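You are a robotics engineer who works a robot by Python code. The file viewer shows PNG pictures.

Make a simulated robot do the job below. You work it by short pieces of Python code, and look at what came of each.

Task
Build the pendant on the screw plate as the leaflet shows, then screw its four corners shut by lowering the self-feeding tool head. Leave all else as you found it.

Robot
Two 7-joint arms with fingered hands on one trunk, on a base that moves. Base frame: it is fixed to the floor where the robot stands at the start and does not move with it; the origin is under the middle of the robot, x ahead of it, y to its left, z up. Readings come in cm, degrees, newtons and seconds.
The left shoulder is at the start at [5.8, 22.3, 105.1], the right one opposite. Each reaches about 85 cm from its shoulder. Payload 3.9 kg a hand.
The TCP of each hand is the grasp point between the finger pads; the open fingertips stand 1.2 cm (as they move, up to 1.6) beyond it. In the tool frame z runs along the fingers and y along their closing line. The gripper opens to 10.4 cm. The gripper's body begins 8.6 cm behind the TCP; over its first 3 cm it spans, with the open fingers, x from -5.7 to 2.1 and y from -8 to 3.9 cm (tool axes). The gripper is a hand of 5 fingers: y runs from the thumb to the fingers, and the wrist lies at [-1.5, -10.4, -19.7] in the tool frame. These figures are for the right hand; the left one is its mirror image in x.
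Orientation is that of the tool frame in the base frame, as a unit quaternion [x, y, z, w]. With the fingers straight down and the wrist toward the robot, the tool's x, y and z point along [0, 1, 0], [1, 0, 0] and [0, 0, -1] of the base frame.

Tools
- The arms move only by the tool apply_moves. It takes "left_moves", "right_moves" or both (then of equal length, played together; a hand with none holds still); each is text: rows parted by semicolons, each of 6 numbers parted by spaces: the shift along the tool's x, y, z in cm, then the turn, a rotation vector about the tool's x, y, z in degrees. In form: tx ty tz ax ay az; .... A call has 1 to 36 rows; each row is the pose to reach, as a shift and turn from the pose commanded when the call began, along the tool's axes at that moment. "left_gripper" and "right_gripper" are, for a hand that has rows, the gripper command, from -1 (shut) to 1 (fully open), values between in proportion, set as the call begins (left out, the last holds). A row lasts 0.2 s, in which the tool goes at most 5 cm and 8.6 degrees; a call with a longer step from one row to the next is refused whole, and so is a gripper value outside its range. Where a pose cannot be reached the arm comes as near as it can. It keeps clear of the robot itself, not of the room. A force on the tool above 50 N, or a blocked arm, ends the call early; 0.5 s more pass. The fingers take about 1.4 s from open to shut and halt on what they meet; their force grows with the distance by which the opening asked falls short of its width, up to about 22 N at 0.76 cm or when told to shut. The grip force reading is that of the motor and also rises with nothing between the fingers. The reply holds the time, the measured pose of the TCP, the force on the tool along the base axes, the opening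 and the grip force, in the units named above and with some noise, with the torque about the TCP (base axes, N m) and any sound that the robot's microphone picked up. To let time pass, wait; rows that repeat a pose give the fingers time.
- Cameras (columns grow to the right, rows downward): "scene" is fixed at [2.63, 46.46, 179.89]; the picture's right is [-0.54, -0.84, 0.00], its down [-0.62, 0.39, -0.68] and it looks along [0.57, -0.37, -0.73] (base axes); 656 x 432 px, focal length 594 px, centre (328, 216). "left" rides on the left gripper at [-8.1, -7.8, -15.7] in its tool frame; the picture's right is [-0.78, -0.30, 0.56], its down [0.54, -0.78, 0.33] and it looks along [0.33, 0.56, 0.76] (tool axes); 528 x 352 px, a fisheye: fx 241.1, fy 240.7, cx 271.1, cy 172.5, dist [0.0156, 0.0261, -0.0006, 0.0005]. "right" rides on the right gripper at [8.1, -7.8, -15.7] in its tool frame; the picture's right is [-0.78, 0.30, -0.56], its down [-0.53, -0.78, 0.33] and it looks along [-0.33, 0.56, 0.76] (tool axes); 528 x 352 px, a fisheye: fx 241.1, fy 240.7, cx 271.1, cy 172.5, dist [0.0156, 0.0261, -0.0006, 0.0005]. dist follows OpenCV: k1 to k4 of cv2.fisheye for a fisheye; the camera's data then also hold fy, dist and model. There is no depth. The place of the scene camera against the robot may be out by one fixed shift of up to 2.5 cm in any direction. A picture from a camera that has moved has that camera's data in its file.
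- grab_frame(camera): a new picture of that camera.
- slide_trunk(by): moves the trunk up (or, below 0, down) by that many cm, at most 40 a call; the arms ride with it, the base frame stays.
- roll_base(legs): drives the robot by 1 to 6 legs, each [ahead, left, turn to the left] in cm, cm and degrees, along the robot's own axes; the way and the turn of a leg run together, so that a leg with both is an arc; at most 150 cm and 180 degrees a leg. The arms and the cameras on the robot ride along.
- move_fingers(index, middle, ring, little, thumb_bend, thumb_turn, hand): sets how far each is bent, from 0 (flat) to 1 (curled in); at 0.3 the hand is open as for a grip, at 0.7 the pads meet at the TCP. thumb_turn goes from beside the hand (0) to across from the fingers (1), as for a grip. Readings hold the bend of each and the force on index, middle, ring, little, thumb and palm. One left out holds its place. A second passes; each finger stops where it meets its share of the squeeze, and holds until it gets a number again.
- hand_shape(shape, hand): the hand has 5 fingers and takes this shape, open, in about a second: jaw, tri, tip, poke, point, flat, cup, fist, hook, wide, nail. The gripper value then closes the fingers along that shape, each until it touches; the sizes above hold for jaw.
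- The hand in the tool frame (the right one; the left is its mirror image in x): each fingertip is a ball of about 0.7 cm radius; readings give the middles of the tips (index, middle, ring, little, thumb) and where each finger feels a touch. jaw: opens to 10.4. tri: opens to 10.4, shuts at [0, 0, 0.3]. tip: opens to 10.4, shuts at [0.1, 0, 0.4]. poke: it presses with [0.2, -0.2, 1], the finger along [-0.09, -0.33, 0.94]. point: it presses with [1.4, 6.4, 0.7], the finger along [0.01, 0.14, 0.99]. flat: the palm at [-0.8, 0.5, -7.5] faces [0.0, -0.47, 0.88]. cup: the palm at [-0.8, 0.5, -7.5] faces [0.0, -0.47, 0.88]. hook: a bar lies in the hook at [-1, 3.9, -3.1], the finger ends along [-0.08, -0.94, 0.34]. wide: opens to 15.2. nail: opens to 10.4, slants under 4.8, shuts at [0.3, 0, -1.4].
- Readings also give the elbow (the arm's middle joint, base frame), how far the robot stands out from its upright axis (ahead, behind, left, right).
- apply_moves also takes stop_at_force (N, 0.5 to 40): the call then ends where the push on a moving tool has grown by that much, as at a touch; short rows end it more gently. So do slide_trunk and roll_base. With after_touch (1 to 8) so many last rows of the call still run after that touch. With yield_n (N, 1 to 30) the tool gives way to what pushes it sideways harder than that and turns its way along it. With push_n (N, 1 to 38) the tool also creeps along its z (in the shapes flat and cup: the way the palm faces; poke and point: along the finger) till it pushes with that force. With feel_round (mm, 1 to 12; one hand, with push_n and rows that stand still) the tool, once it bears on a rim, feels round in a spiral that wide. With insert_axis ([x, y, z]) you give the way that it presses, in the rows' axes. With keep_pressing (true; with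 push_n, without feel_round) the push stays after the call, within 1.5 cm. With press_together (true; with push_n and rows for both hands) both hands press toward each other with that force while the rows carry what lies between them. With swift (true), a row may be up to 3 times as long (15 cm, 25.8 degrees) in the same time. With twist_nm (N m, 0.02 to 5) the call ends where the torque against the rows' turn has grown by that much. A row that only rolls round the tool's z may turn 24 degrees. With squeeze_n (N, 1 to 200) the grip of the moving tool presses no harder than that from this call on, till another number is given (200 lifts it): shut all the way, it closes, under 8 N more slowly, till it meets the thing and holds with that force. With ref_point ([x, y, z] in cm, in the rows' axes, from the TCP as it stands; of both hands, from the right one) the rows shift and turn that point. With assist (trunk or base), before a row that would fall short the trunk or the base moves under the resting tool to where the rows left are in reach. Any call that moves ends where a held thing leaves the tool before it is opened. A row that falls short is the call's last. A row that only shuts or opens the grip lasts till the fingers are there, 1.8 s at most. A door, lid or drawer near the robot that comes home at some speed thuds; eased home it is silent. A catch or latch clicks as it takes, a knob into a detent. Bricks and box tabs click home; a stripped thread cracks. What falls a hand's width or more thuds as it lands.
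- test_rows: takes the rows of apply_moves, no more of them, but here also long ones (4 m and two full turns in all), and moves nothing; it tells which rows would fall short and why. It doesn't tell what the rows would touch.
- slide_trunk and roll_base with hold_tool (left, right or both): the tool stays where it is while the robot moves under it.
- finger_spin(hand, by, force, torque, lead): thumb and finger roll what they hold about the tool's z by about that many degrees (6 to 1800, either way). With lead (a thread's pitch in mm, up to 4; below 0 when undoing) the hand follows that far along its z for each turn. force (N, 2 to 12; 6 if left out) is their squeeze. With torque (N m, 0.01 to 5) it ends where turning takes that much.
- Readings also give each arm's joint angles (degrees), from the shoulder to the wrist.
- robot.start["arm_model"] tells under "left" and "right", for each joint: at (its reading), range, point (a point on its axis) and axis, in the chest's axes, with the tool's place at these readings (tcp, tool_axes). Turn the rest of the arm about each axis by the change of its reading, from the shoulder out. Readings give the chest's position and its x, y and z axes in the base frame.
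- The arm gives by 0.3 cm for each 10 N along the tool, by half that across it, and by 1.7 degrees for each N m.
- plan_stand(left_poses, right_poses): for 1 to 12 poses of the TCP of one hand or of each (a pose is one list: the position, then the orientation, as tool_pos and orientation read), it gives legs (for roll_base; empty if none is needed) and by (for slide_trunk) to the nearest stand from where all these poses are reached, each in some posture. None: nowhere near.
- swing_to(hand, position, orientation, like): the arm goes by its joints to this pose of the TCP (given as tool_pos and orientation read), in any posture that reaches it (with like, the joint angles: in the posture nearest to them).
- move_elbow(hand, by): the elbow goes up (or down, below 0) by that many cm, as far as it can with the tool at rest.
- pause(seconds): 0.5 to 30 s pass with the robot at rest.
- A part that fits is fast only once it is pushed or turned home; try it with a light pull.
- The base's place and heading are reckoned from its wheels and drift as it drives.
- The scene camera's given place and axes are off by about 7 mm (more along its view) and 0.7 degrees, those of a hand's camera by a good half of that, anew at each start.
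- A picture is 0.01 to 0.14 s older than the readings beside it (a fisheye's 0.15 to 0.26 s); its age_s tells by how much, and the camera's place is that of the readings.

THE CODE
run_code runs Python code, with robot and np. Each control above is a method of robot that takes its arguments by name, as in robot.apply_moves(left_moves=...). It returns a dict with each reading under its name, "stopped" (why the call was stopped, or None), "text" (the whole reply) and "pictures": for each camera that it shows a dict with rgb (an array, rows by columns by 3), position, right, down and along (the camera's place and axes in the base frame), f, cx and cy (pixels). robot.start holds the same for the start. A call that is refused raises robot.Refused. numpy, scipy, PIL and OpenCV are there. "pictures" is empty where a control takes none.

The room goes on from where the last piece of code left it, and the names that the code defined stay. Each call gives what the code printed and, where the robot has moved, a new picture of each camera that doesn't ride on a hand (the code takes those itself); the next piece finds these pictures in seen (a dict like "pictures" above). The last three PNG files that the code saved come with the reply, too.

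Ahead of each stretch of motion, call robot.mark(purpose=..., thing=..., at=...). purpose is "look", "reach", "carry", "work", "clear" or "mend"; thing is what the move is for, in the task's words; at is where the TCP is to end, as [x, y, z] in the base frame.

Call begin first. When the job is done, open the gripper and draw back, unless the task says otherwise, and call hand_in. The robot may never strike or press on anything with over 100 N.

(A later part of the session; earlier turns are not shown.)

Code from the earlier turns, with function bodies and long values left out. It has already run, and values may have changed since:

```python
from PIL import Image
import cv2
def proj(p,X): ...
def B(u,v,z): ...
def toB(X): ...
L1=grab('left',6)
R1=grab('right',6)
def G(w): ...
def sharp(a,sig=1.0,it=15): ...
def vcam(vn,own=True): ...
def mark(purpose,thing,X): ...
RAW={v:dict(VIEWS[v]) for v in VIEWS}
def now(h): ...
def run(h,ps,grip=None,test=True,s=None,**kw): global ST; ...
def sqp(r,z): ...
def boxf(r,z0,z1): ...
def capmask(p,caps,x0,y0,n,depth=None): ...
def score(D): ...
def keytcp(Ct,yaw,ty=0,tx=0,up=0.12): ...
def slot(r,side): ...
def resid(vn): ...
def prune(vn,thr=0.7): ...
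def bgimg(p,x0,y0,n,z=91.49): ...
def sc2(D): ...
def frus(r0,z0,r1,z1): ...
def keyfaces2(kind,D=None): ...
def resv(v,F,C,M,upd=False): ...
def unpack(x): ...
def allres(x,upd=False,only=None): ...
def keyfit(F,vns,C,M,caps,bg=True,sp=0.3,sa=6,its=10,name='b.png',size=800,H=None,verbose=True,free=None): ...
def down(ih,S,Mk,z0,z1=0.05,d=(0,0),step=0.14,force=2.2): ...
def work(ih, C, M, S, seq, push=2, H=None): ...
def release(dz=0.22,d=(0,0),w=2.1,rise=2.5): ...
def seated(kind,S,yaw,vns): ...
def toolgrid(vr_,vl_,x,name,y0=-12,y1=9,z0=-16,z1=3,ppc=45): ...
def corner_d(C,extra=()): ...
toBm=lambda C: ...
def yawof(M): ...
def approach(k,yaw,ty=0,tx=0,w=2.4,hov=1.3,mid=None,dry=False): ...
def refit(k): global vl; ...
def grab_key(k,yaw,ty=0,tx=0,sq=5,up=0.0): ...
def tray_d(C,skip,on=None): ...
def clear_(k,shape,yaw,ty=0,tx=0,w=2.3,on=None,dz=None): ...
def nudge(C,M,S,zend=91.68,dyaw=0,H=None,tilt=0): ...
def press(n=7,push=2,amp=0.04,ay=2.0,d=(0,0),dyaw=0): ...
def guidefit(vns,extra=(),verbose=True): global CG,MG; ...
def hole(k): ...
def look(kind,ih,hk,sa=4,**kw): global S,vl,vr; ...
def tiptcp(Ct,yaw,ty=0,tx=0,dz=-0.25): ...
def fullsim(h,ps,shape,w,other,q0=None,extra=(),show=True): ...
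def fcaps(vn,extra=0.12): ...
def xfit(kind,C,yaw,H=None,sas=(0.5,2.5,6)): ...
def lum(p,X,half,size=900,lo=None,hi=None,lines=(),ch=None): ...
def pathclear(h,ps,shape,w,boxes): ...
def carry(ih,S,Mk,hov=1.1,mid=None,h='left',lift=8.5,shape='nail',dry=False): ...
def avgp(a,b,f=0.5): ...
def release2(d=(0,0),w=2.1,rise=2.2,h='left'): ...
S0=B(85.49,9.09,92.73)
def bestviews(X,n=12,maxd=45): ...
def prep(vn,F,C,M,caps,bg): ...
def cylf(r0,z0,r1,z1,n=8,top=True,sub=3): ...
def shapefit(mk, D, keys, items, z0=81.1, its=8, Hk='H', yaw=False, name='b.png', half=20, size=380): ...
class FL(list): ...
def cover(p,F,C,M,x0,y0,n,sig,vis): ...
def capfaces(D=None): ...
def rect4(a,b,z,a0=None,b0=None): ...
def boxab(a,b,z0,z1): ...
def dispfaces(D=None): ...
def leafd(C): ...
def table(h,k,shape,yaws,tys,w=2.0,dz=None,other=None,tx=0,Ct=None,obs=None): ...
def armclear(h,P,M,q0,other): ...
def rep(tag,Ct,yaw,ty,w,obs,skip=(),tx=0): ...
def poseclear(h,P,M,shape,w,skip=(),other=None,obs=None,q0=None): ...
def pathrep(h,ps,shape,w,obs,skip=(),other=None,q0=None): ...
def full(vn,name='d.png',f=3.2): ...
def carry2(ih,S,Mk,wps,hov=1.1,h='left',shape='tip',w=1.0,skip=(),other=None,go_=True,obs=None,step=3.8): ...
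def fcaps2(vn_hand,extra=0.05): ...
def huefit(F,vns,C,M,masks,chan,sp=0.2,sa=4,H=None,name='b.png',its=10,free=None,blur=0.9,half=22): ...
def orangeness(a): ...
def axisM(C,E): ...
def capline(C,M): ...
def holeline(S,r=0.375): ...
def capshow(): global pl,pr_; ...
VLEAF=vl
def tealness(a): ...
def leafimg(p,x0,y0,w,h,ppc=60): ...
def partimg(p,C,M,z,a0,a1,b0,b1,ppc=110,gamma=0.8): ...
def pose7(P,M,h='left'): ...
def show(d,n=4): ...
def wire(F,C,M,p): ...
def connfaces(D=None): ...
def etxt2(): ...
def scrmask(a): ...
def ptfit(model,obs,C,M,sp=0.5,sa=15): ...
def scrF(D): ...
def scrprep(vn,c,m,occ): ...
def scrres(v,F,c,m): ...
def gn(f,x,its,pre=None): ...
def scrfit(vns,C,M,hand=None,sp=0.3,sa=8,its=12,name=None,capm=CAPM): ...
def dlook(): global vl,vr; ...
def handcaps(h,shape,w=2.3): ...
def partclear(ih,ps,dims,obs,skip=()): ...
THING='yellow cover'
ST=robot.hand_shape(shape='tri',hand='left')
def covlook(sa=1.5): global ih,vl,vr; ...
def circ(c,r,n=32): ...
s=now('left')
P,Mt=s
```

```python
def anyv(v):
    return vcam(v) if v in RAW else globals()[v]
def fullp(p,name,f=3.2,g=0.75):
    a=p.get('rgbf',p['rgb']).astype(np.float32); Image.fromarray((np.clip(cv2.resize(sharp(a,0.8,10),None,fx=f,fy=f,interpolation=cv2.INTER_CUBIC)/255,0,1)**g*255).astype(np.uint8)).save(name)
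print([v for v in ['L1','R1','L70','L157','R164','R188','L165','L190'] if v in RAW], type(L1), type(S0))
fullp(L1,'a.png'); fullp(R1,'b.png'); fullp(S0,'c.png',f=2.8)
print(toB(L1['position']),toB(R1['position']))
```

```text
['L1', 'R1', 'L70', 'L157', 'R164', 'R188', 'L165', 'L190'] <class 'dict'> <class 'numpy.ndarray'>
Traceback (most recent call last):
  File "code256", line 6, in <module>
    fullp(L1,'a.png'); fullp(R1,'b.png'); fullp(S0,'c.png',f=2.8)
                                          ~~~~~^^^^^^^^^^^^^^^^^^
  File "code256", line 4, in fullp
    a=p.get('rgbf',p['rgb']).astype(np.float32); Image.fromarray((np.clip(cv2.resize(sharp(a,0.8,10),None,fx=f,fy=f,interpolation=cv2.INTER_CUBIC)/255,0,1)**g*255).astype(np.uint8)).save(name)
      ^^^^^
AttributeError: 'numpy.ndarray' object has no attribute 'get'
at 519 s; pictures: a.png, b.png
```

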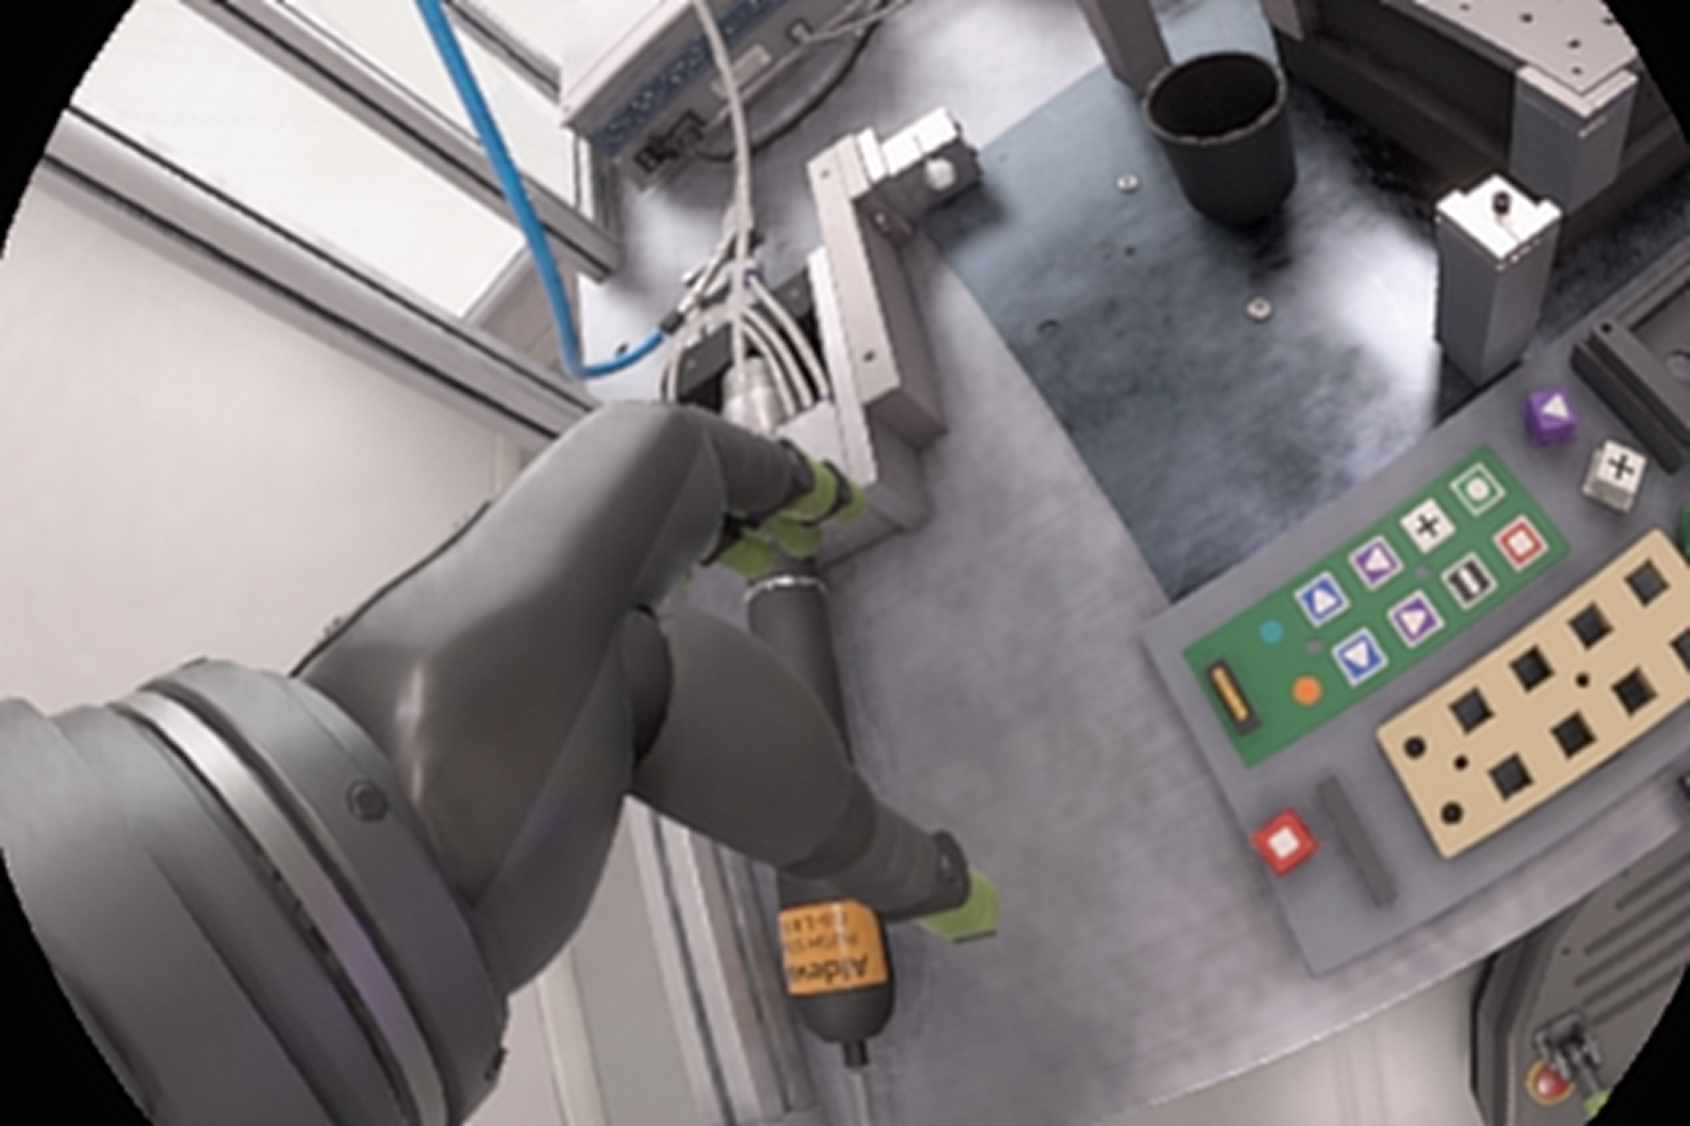

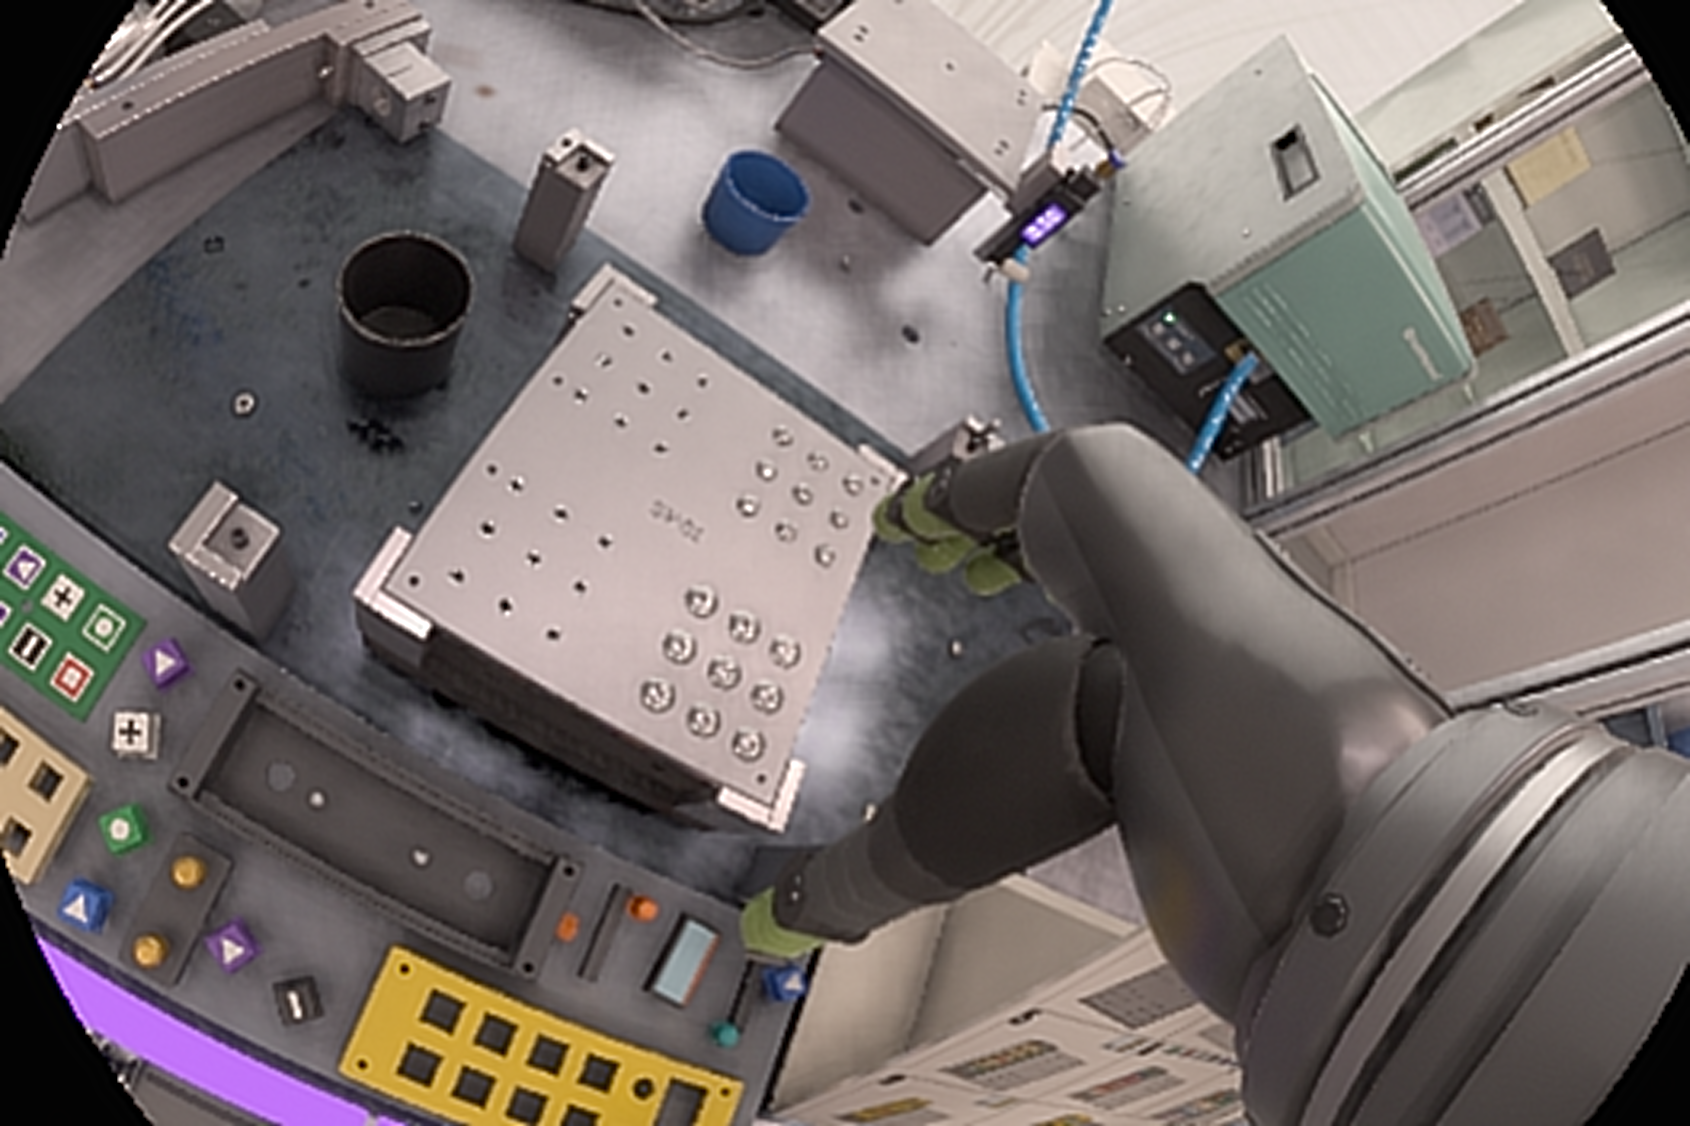

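```python
fullp(robot.start['pictures']['scene'],'a.png',f=2.8); full('L157','b.png'); full('L70','c.png')
print(list(robot.start['pictures'].keys()))
for v in ['L1','R1','L55','L70','L157','R164','R188','L165','L190']: print(v,toB(vcam(v)['position']),toB(vcam(v)['along']))
```

```text
['scene', 'right', 'left']
L1 [ 67.39  34.77 110.54] [ 0.55  0.33 -0.77]
R1 [ 74.51   7.3  118.31] [ 0.55 -0.34 -0.76]
L55 [ 81.73  29.97 102.18] [-0.33  0.44 -0.84]
L70 [ 59.37  20.48 101.91] [ 0.55  0.24 -0.8 ]
L157 [60.09 27.81 98.29] [ 0.55  0.4  -0.73]
R164 [ 84.9   -9.3  107.47] [ 0.78  0.37 -0.51]
R188 [ 84.93  -9.33 107.47] [ 0.78  0.37 -0.51]
L165 [ 76.33   1.79 109.53] [ 0.61  0.31 -0.73]
L190 [ 66.7   -8.58 101.49] [ 0.56  0.01 -0.83]
at 519 s; pictures: a.png, b.png, c.png
```

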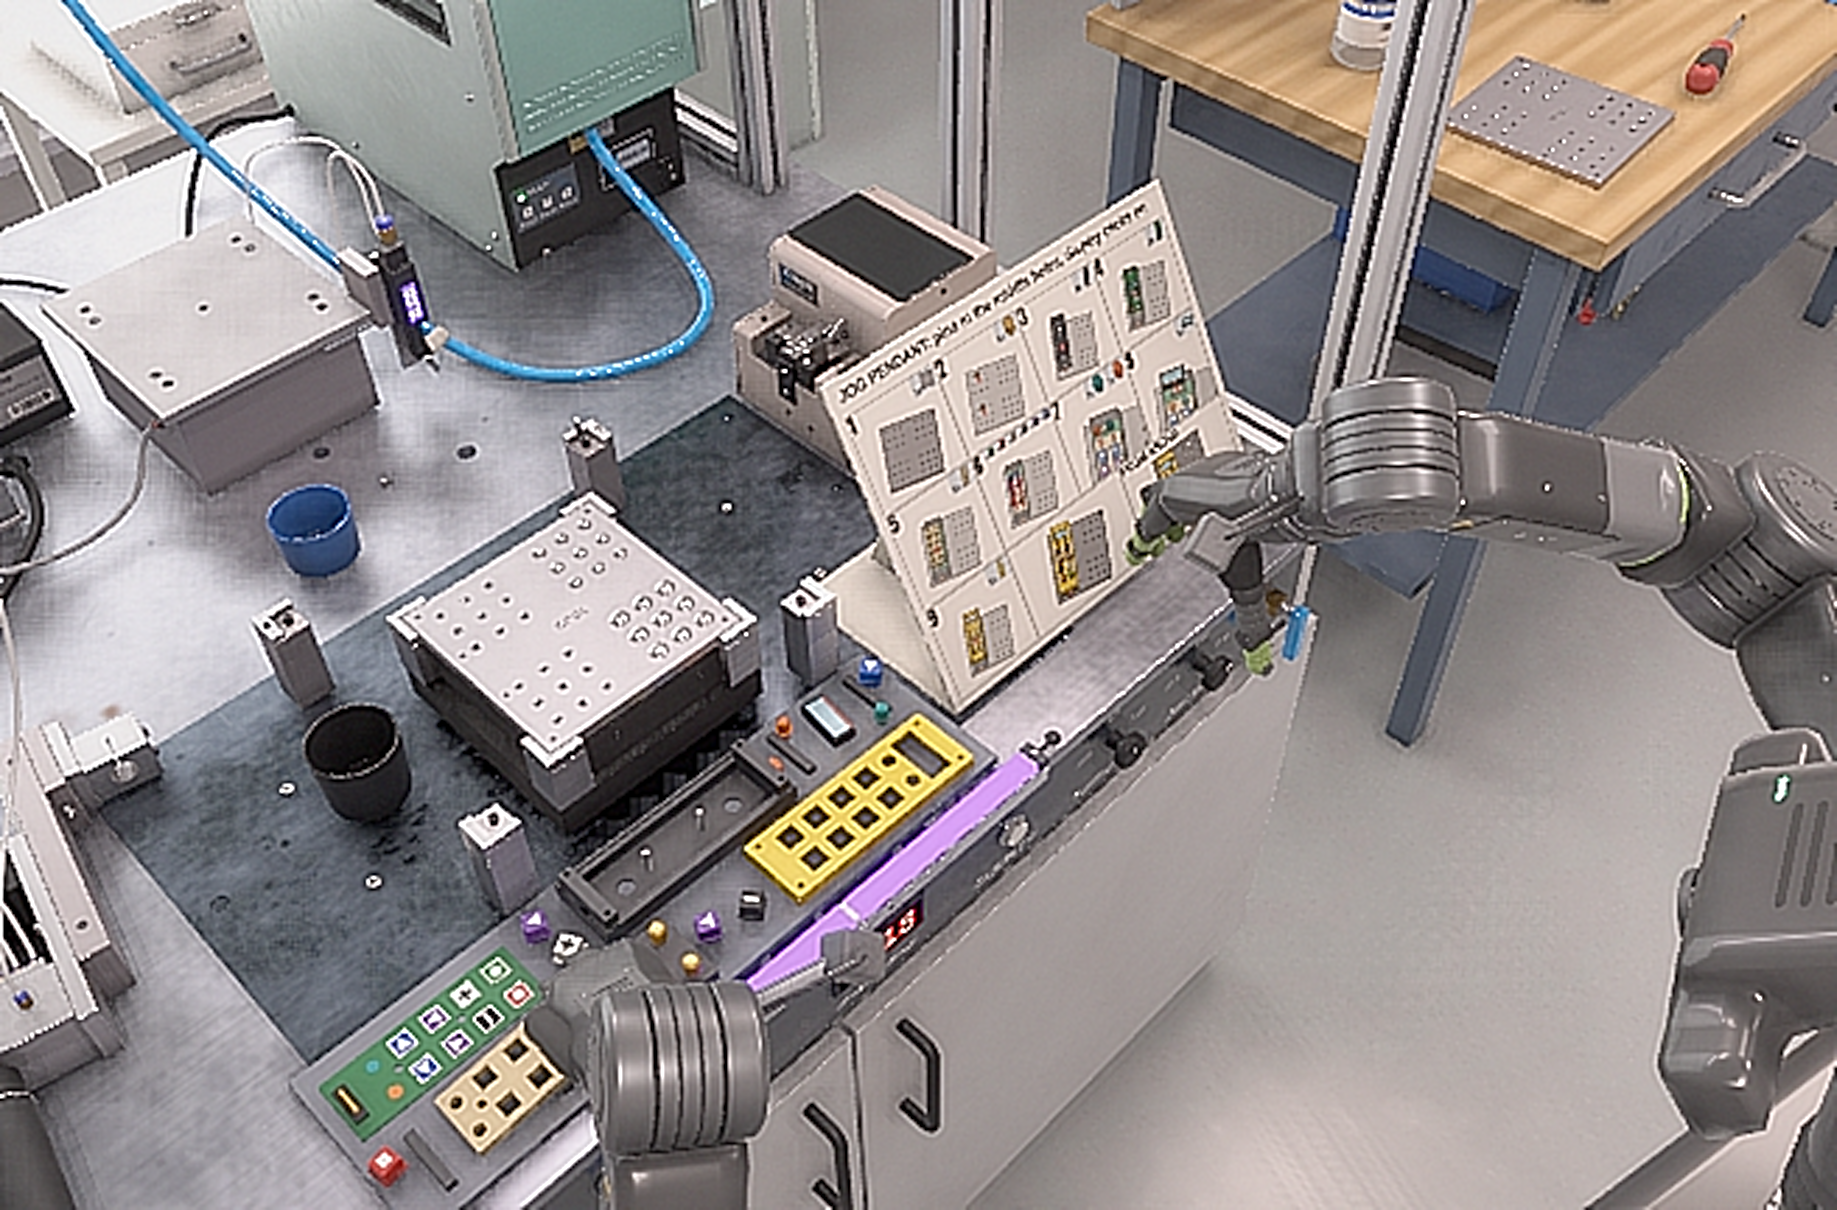

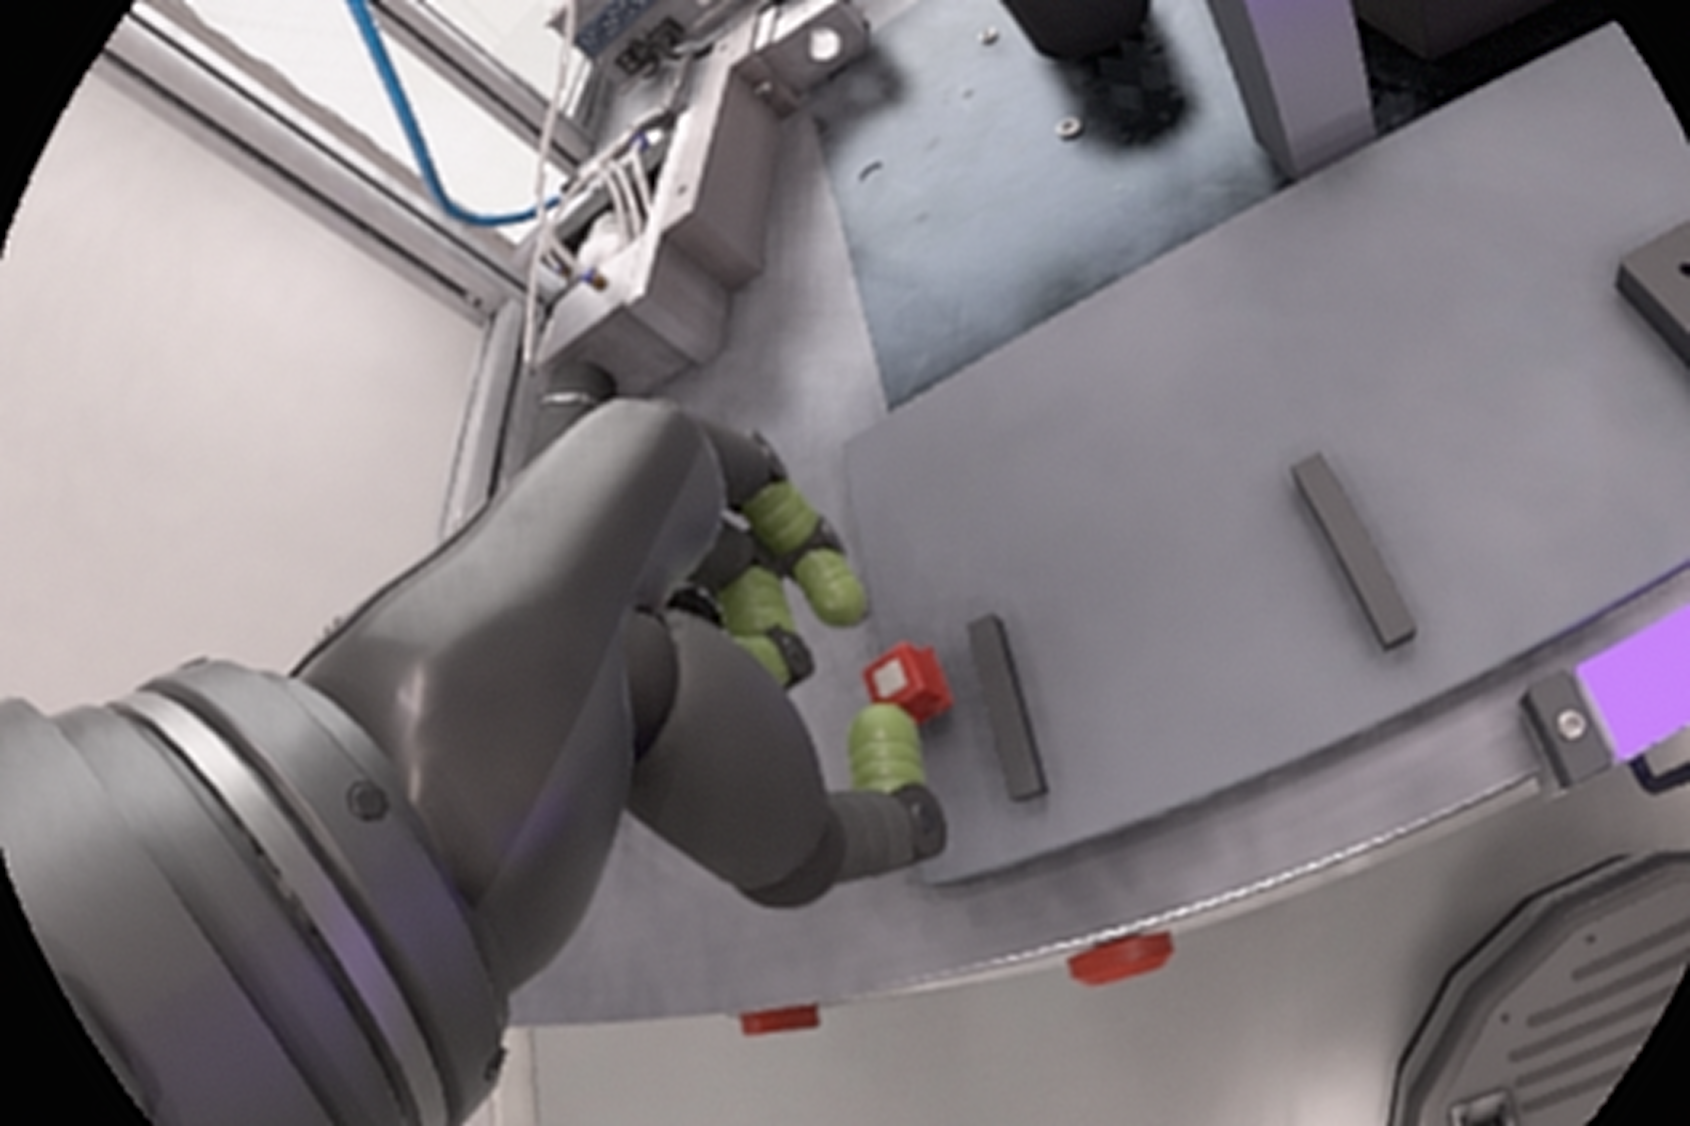

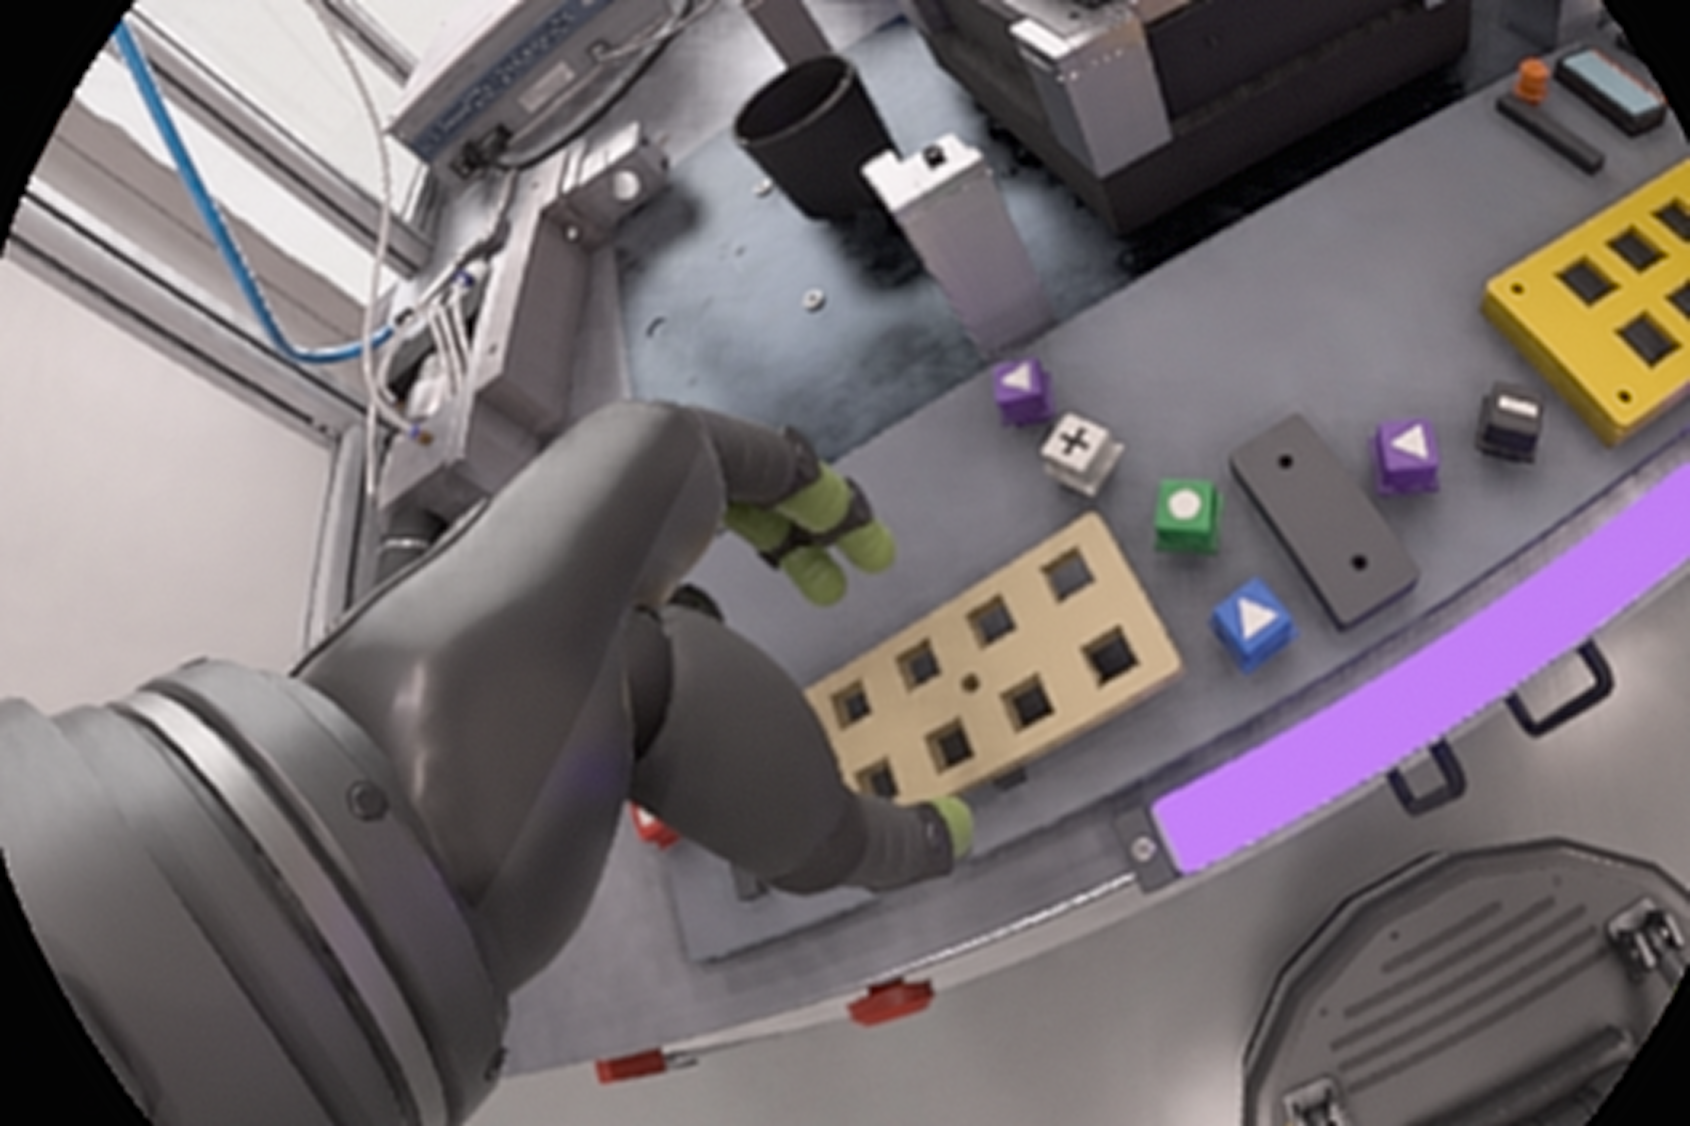

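```python
for X in (B(100,54,84),B(112,54,84),B(75,52,84)):
    print([(round(d),v,tuple(p.astype(int)),tuple(px.astype(int))) for d,v,p,px in bestviews(X,200,80)][:60].__repr__().replace('np.int64',''))
    print()
```

```text
[(46, 'L1', ((67), (35), (111)), ((217), (140))), (48, 'L31', ((86), (11), (98)), ((92), (331))), (48, 'L30', ((85), (11), (99)), ((101), (331))), (50, 'L157', ((60), (28), (98)), ((173), (91))), (52, 'L28', ((85), (10), (107)), ((142), (330))), (56, 'L70', ((59), (20), (102)), ((122), (134))), (57, 'L148', ((68), (8), (98)), ((167), (83))), (58, 'L68', ((90), (3), (109)), ((85), (280))), (58, 'L66', ((90), (3), (109)), ((86), (280))), (58, 'L64', ((89), (2), (109)), ((95), (286))), (59, 'L96', ((58), (16), (99)), ((83), (295))), (59, 'L140', ((84), (3), (109)), ((110), (268))), (59, 'L62', ((91), (1), (110)), ((108), (296))), (59, 'L138', ((84), (3), (109)), ((110), (272))), (59, 'L144', ((83), (3), (109)), ((113), (271))), (59, 'L142', ((85), (3), (109)), ((110), (268))), (59, 'L136', ((84), (3), (109)), ((112), (269))), (60, 'L5', ((57), (14), (99)), ((84), (344))), (60, 'L147', ((83), (3), (111)), ((121), (272))), (60, 'L6', ((58), (14), (99)), ((86), (344))), (60, 'L134', ((83), (1), (108)), ((128), (273))), (60, 'L132', ((83), (1), (108)), ((128), (273))), (61, 'L4', ((58), (14), (101)), ((90), (344))), (61, 'L3', ((58), (14), (101)), ((90), (343))), (61, 'L127', ((80), (2), (108)), ((120), (259))), (61, 'L123', ((79), (2), (108)), ((122), (267))), (61, 'L125', ((79), (2), (108)), ((122), (267))), (61, 'L87', ((82), (2), (109)), ((97), (287))), (61, 'L91', ((83), (1), (109)), ((88), (260))), (61, 'L89', ((82), (1), (109)), ((96), (281))), (61, 'L121', ((79), (2), (108)), ((130), (267))), (62, 'L130', ((80), (2), (110)), ((130), (260))), (62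, 'L94', ((84), (1), (111)), ((97), (262))), (62, 'L162', ((76), (2), (107)), ((126), (262))), (62, 'L160', ((76), (2), (108)), ((128), (263))), (62, 'L85', ((83), (0), (109)), ((114), (275))), (62, 'L158', ((77), (1), (108)), ((131), (258))), (63, 'L165', ((76), (2), (110)), ((134), (263))), (63, 'L83', ((83), (-1), (108)), ((131), (283))), (63, 'L81', ((83), (-1), (109)), ((125), (271))), (64, 'L149', ((79), (-1), (108)), ((125), (268))), (64, 'L153', ((80), (-1), (108)), ((122), (261))), (64, 'L151', ((80), (-1), (108)), ((124), (263))), (64, 'L101', ((77), (-1), (108)), ((119), (262))), (64, 'L104', ((58), (7), (98)), ((134), (136))), (64, 'L99', ((77), (-1), (108)), ((121), (261))), (64, 'L95', ((58), (7), (98)), ((135), (134))), (64, 'L156', ((80), (-1), (110)), ((130), (263))), (64, 'L97', ((78), (-1), (108)), ((122), (256))), (66, 'L48', ((66), (0), (102)), ((101), (205))), (66, 'L19', ((58), (5), (101)), ((122), (137))), (67, 'L21', ((57), (5), (99)), ((125), (136))), (67, 'L20', ((57), (5), (99)), ((125), (136))), (68, 'L193', ((59), (0), (94)), ((174), (311))), (68, 'L194', ((59), (0), (93)), ((171), (307))), (71, 'L0', ((45), (18), (111)), ((142), (166))), (78, 'L112', ((65), (-13), (102)), ((80), (33)))]

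[(52, 'L31', ((86), (11), (98)), ((86), (270))), (53, 'L30', ((85), (11), (99)), ((94), (271))), (55, 'L1', ((67), (35), (111)), ((209), (103))), (56, 'L28', ((85), (10), (107)), ((130), (276))), (58, 'L26', ((84), (11), (110)), ((143), (316))), (60, 'L157', ((60), (28), (98)), ((180), (62))), (60, 'L18', ((85), (6), (109)), ((131), (306))), (61, 'L24', ((85), (4), (106)), ((116), (340))), (61, 'L22', ((85), (5), (107)), ((120), (340))), (61, 'L68', ((90), (3), (109)), ((90), (227))), (61, 'L16', ((86), (3), (106)), ((114), (321))), (61, 'L66', ((90), (3), (109)), ((91), (228))), (62, 'L9', ((86), (3), (107)), ((118), (318))), (62, 'L10', ((86), (3), (107)), ((118), (318))), (62, 'L8', ((86), (3), (107)), ((118), (320))), (62, 'L14', ((86), (3), (107)), ((117), (321))), (62, 'L12', ((86), (3), (107)), ((118), (321))), (62, 'L64', ((89), (2), (109)), ((101), (235))), (62, 'L7', ((86), (3), (108)), ((121), (320))), (62, 'L62', ((91), (1), (110)), ((105), (245))), (64, 'L140', ((84), (3), (109)), ((105), (220))), (64, 'L142', ((85), (3), (109)), ((105), (219))), (64, 'L138', ((84), (3), (109)), ((106), (224))), (64, 'L136', ((84), (3), (109)), ((108), (221))), (64, 'L144', ((83), (3), (109)), ((111), (223))), (65, 'L147', ((83), (3), (111)), ((118), (225))), (65, 'L148', ((68), (8), (98)), ((186), (48))), (65, 'L134', ((83), (1), (108)), ((126), (226))), (65, 'L132', ((83), (1), (108)), ((126), (226))), (65, 'L70', ((59), (20), (102)), ((128), (101))), (65, 'L91', ((83), (1), (109)), ((90), (212))), (65, 'L87', ((82), (2), (109)), ((96), (239))), (66, 'L89', ((82), (1), (109)), ((97), (233))), (66, 'L127', ((80), (2), (108)), ((122), (214))), (66, 'L123', ((79), (2), (108)), ((122), (222))), (66, 'L125', ((79), (2), (108)), ((122), (222))), (66, 'L94', ((84), (1), (111)), ((98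), (215))), (66, 'L121', ((79), (2), (108)), ((131), (223))), (66, 'L85', ((83), (0), (109)), ((112), (228))), (66, 'L130', ((80), (2), (110)), ((130), (216))), (67, 'L83', ((83), (-1), (108)), ((127), (238))), (67, 'L162', ((76), (2), (107)), ((127), (219))), (67, 'L81', ((83), (-1), (109)), ((124), (226))), (68, 'L160', ((76), (2), (108)), ((128), (220))), (68, 'L158', ((77), (1), (108)), ((133), (215))), (68, 'L96', ((58), (16), (99)), ((76), (261))), (68, 'L165', ((76), (2), (110)), ((134), (221))), (68, 'L149', ((79), (-1), (108)), ((126), (224))), (68, 'L153', ((80), (-1), (108)), ((124), (218))), (69, 'L151', ((80), (-1), (108)), ((125), (219))), (69, 'L101', ((77), (-1), (108)), ((118), (219))), (69, 'L156', ((80), (-1), (110)), ((131), (220))), (69, 'L5', ((57), (14), (99)), ((73), (309))), (69, 'L99', ((77), (-1), (108)), ((120), (218))), (69, 'L6', ((58), (14), (99)), ((75), (309))), (69, 'L97', ((78), (-1), (108)), ((122), (214))), (69, 'L4', ((58), (14), (101)), ((78), (310))), (69, 'L3', ((58), (14), (101)), ((78), (309))), (70, 'L2', ((59), (15), (107)), ((107), (312))), (72, 'L104', ((58), (7), (98)), ((140), (104)))]

[(27, 'L60', ((81), (29), (97)), ((222), (65))), (27, 'L59', ((81), (29), (97)), ((222), (66))), (28, 'L61', ((81), (29), (98)), ((230), (73))), (29, 'L56', ((82), (28), (99)), ((233), (80))), (29, 'L55', ((82), (30), (102)), ((236), (83))), (30, 'L57', ((82), (29), (101)), ((242), (87))), (30, 'L58', ((82), (29), (101)), ((242), (87))), (32, 'L157', ((60), (28), (98)), ((163), (201))), (33, 'L1', ((67), (35), (111)), ((262), (265))), (39, 'L70', ((59), (20), (102)), ((118), (241))), (45, 'L80', ((80), (10), (98)), ((161), (91))), (45, 'L79', ((80), (9), (99)), ((170), (93))), (47, 'L148', ((68), (8), (98)), ((127), (188))), (50, 'L104', ((58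), (7), (98)), ((128), (229))), (50, 'L95', ((58), (7), (98)), ((128), (228))), (52, 'L21', ((57), (5), (99)), ((107), (226))), (52, 'L20', ((57), (5), (99)), ((107), (226))), (52, 'L19', ((58), (5), (101)), ((111), (229))), (53, 'L0', ((45), (18), (111)), ((160), (235))), (55, 'L48', ((66), (0), (102)), ((102), (307)))]
at 519 s; pictures: none, as the robot has not moved
```

```python
def vv(v): return vcam(v) if isinstance(v,str) else v
VC={}
def virt(v,X,half,size=900,gamma=0.7,lines=(),pts=(),up=(0,0,1),key=None,ar=1.0,sh=0.8):
    p=vv(v); O=np.array(p['position'],float); z=X-O; D=np.linalg.norm(z); z=z/D; x=np.cross(z,up); x/=np.linalg.norm(x); y=np.cross(z,x)
    f=size/2*D/half; H=int(size*ar)
    uu,ww=np.meshgrid(np.arange(size)-size/2,np.arange(H)-H/2)
    Pw=O+(uu[...,None]*x+ww[...,None]*y)/f*D+z*D
    uv=proj(p,Pw.reshape(-1,3)).reshape(H,size,2).astype(np.float32)
    a=sharp(p.get('rgbf',p['rgb']).astype(np.float32),sh,10).astype(np.float32)
    im=cv2.remap(a,uv[...,0],uv[...,1],cv2.INTER_CUBIC)
    im=np.ascontiguousarray((np.clip(im/255,0,1)**gamma*255).astype(np.uint8))
    def pr(Q):
        Q=np.atleast_2d(Q)-O; return np.stack([Q@x/(Q@z)*f+size/2,Q@y/(Q@z)*f+H/2],1)
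    for l in lines:
        col=(0,255,255)
        if isinstance(l,tuple): l,col=l
        cv2.polylines(im,[np.round(pr(l)*16).astype(np.int32)],False,col,1,cv2.LINE_AA,4)
    for q in pts:
        c=pr(q)[0]; cv2.drawMarker(im,(int(round(c[0])),int(round(c[1]))),(255,0,0),cv2.MARKER_CROSS,10,1)
    for t in range(0,size,100): cv2.line(im,(t,0),(t,8),(255,255,0)); cv2.putText(im,str(t),(t+2,20),0,0.4,(255,255,0),1)
    for t in range(100,H,100): cv2.line(im,(0,t),(8,t),(255,255,0)); cv2.putText(im,str(t),(10,t+4),0,0.4,(255,255,0),1)
    nm=key or (v if isinstance(v,str) else 'v'); cv2.putText(im,nm,(size-90,H-10),0,0.7,(255,255,0),2)
    VC[nm]=(O,x,y,z,f,size,H); return im
def vray(nm,u,w):
    O,x,y,z,f,size,H=VC[nm]; d=z+x*(u-size/2)/f+y*(w-H/2)/f; return O,d/np.linalg.norm(d)
def vtri(*obs):
    A=np.zeros((3,3)); b=np.zeros(3); rs=[vray(*o) for o in obs]
    for O,d in rs: Q=np.eye(3)-np.outer(d,d); A+=Q; b+=Q@O
    X=np.linalg.solve(A,b); return np.round(toB(X),2),np.round([np.linalg.norm(np.cross(X-O,d)) for O,d in rs],2)
def vonz(nm,u,w,zz):
    O,d=vray(nm,u,w); return np.round(toB(O+d*(zz-O[2])/d[2]),2)
def grid(ims,cols,name):
    while len(ims)%cols: ims.append(ims[0]*0)
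    Image.fromarray(np.vstack([np.hstack(ims[i:i+cols]) for i in range(0,len(ims),cols)])).save(name)
X=B(103,52,84)
grid([virt(v,X,19,950,ar=0.8) for v in ('L1','L157','L70','L148')],2,'a.png')
grid([virt(v,X,19,950,ar=0.8) for v in ('L28','L68','L140','L165')],2,'b.png')
```

```text
at 519 s; pictures: a.png, b.png
```

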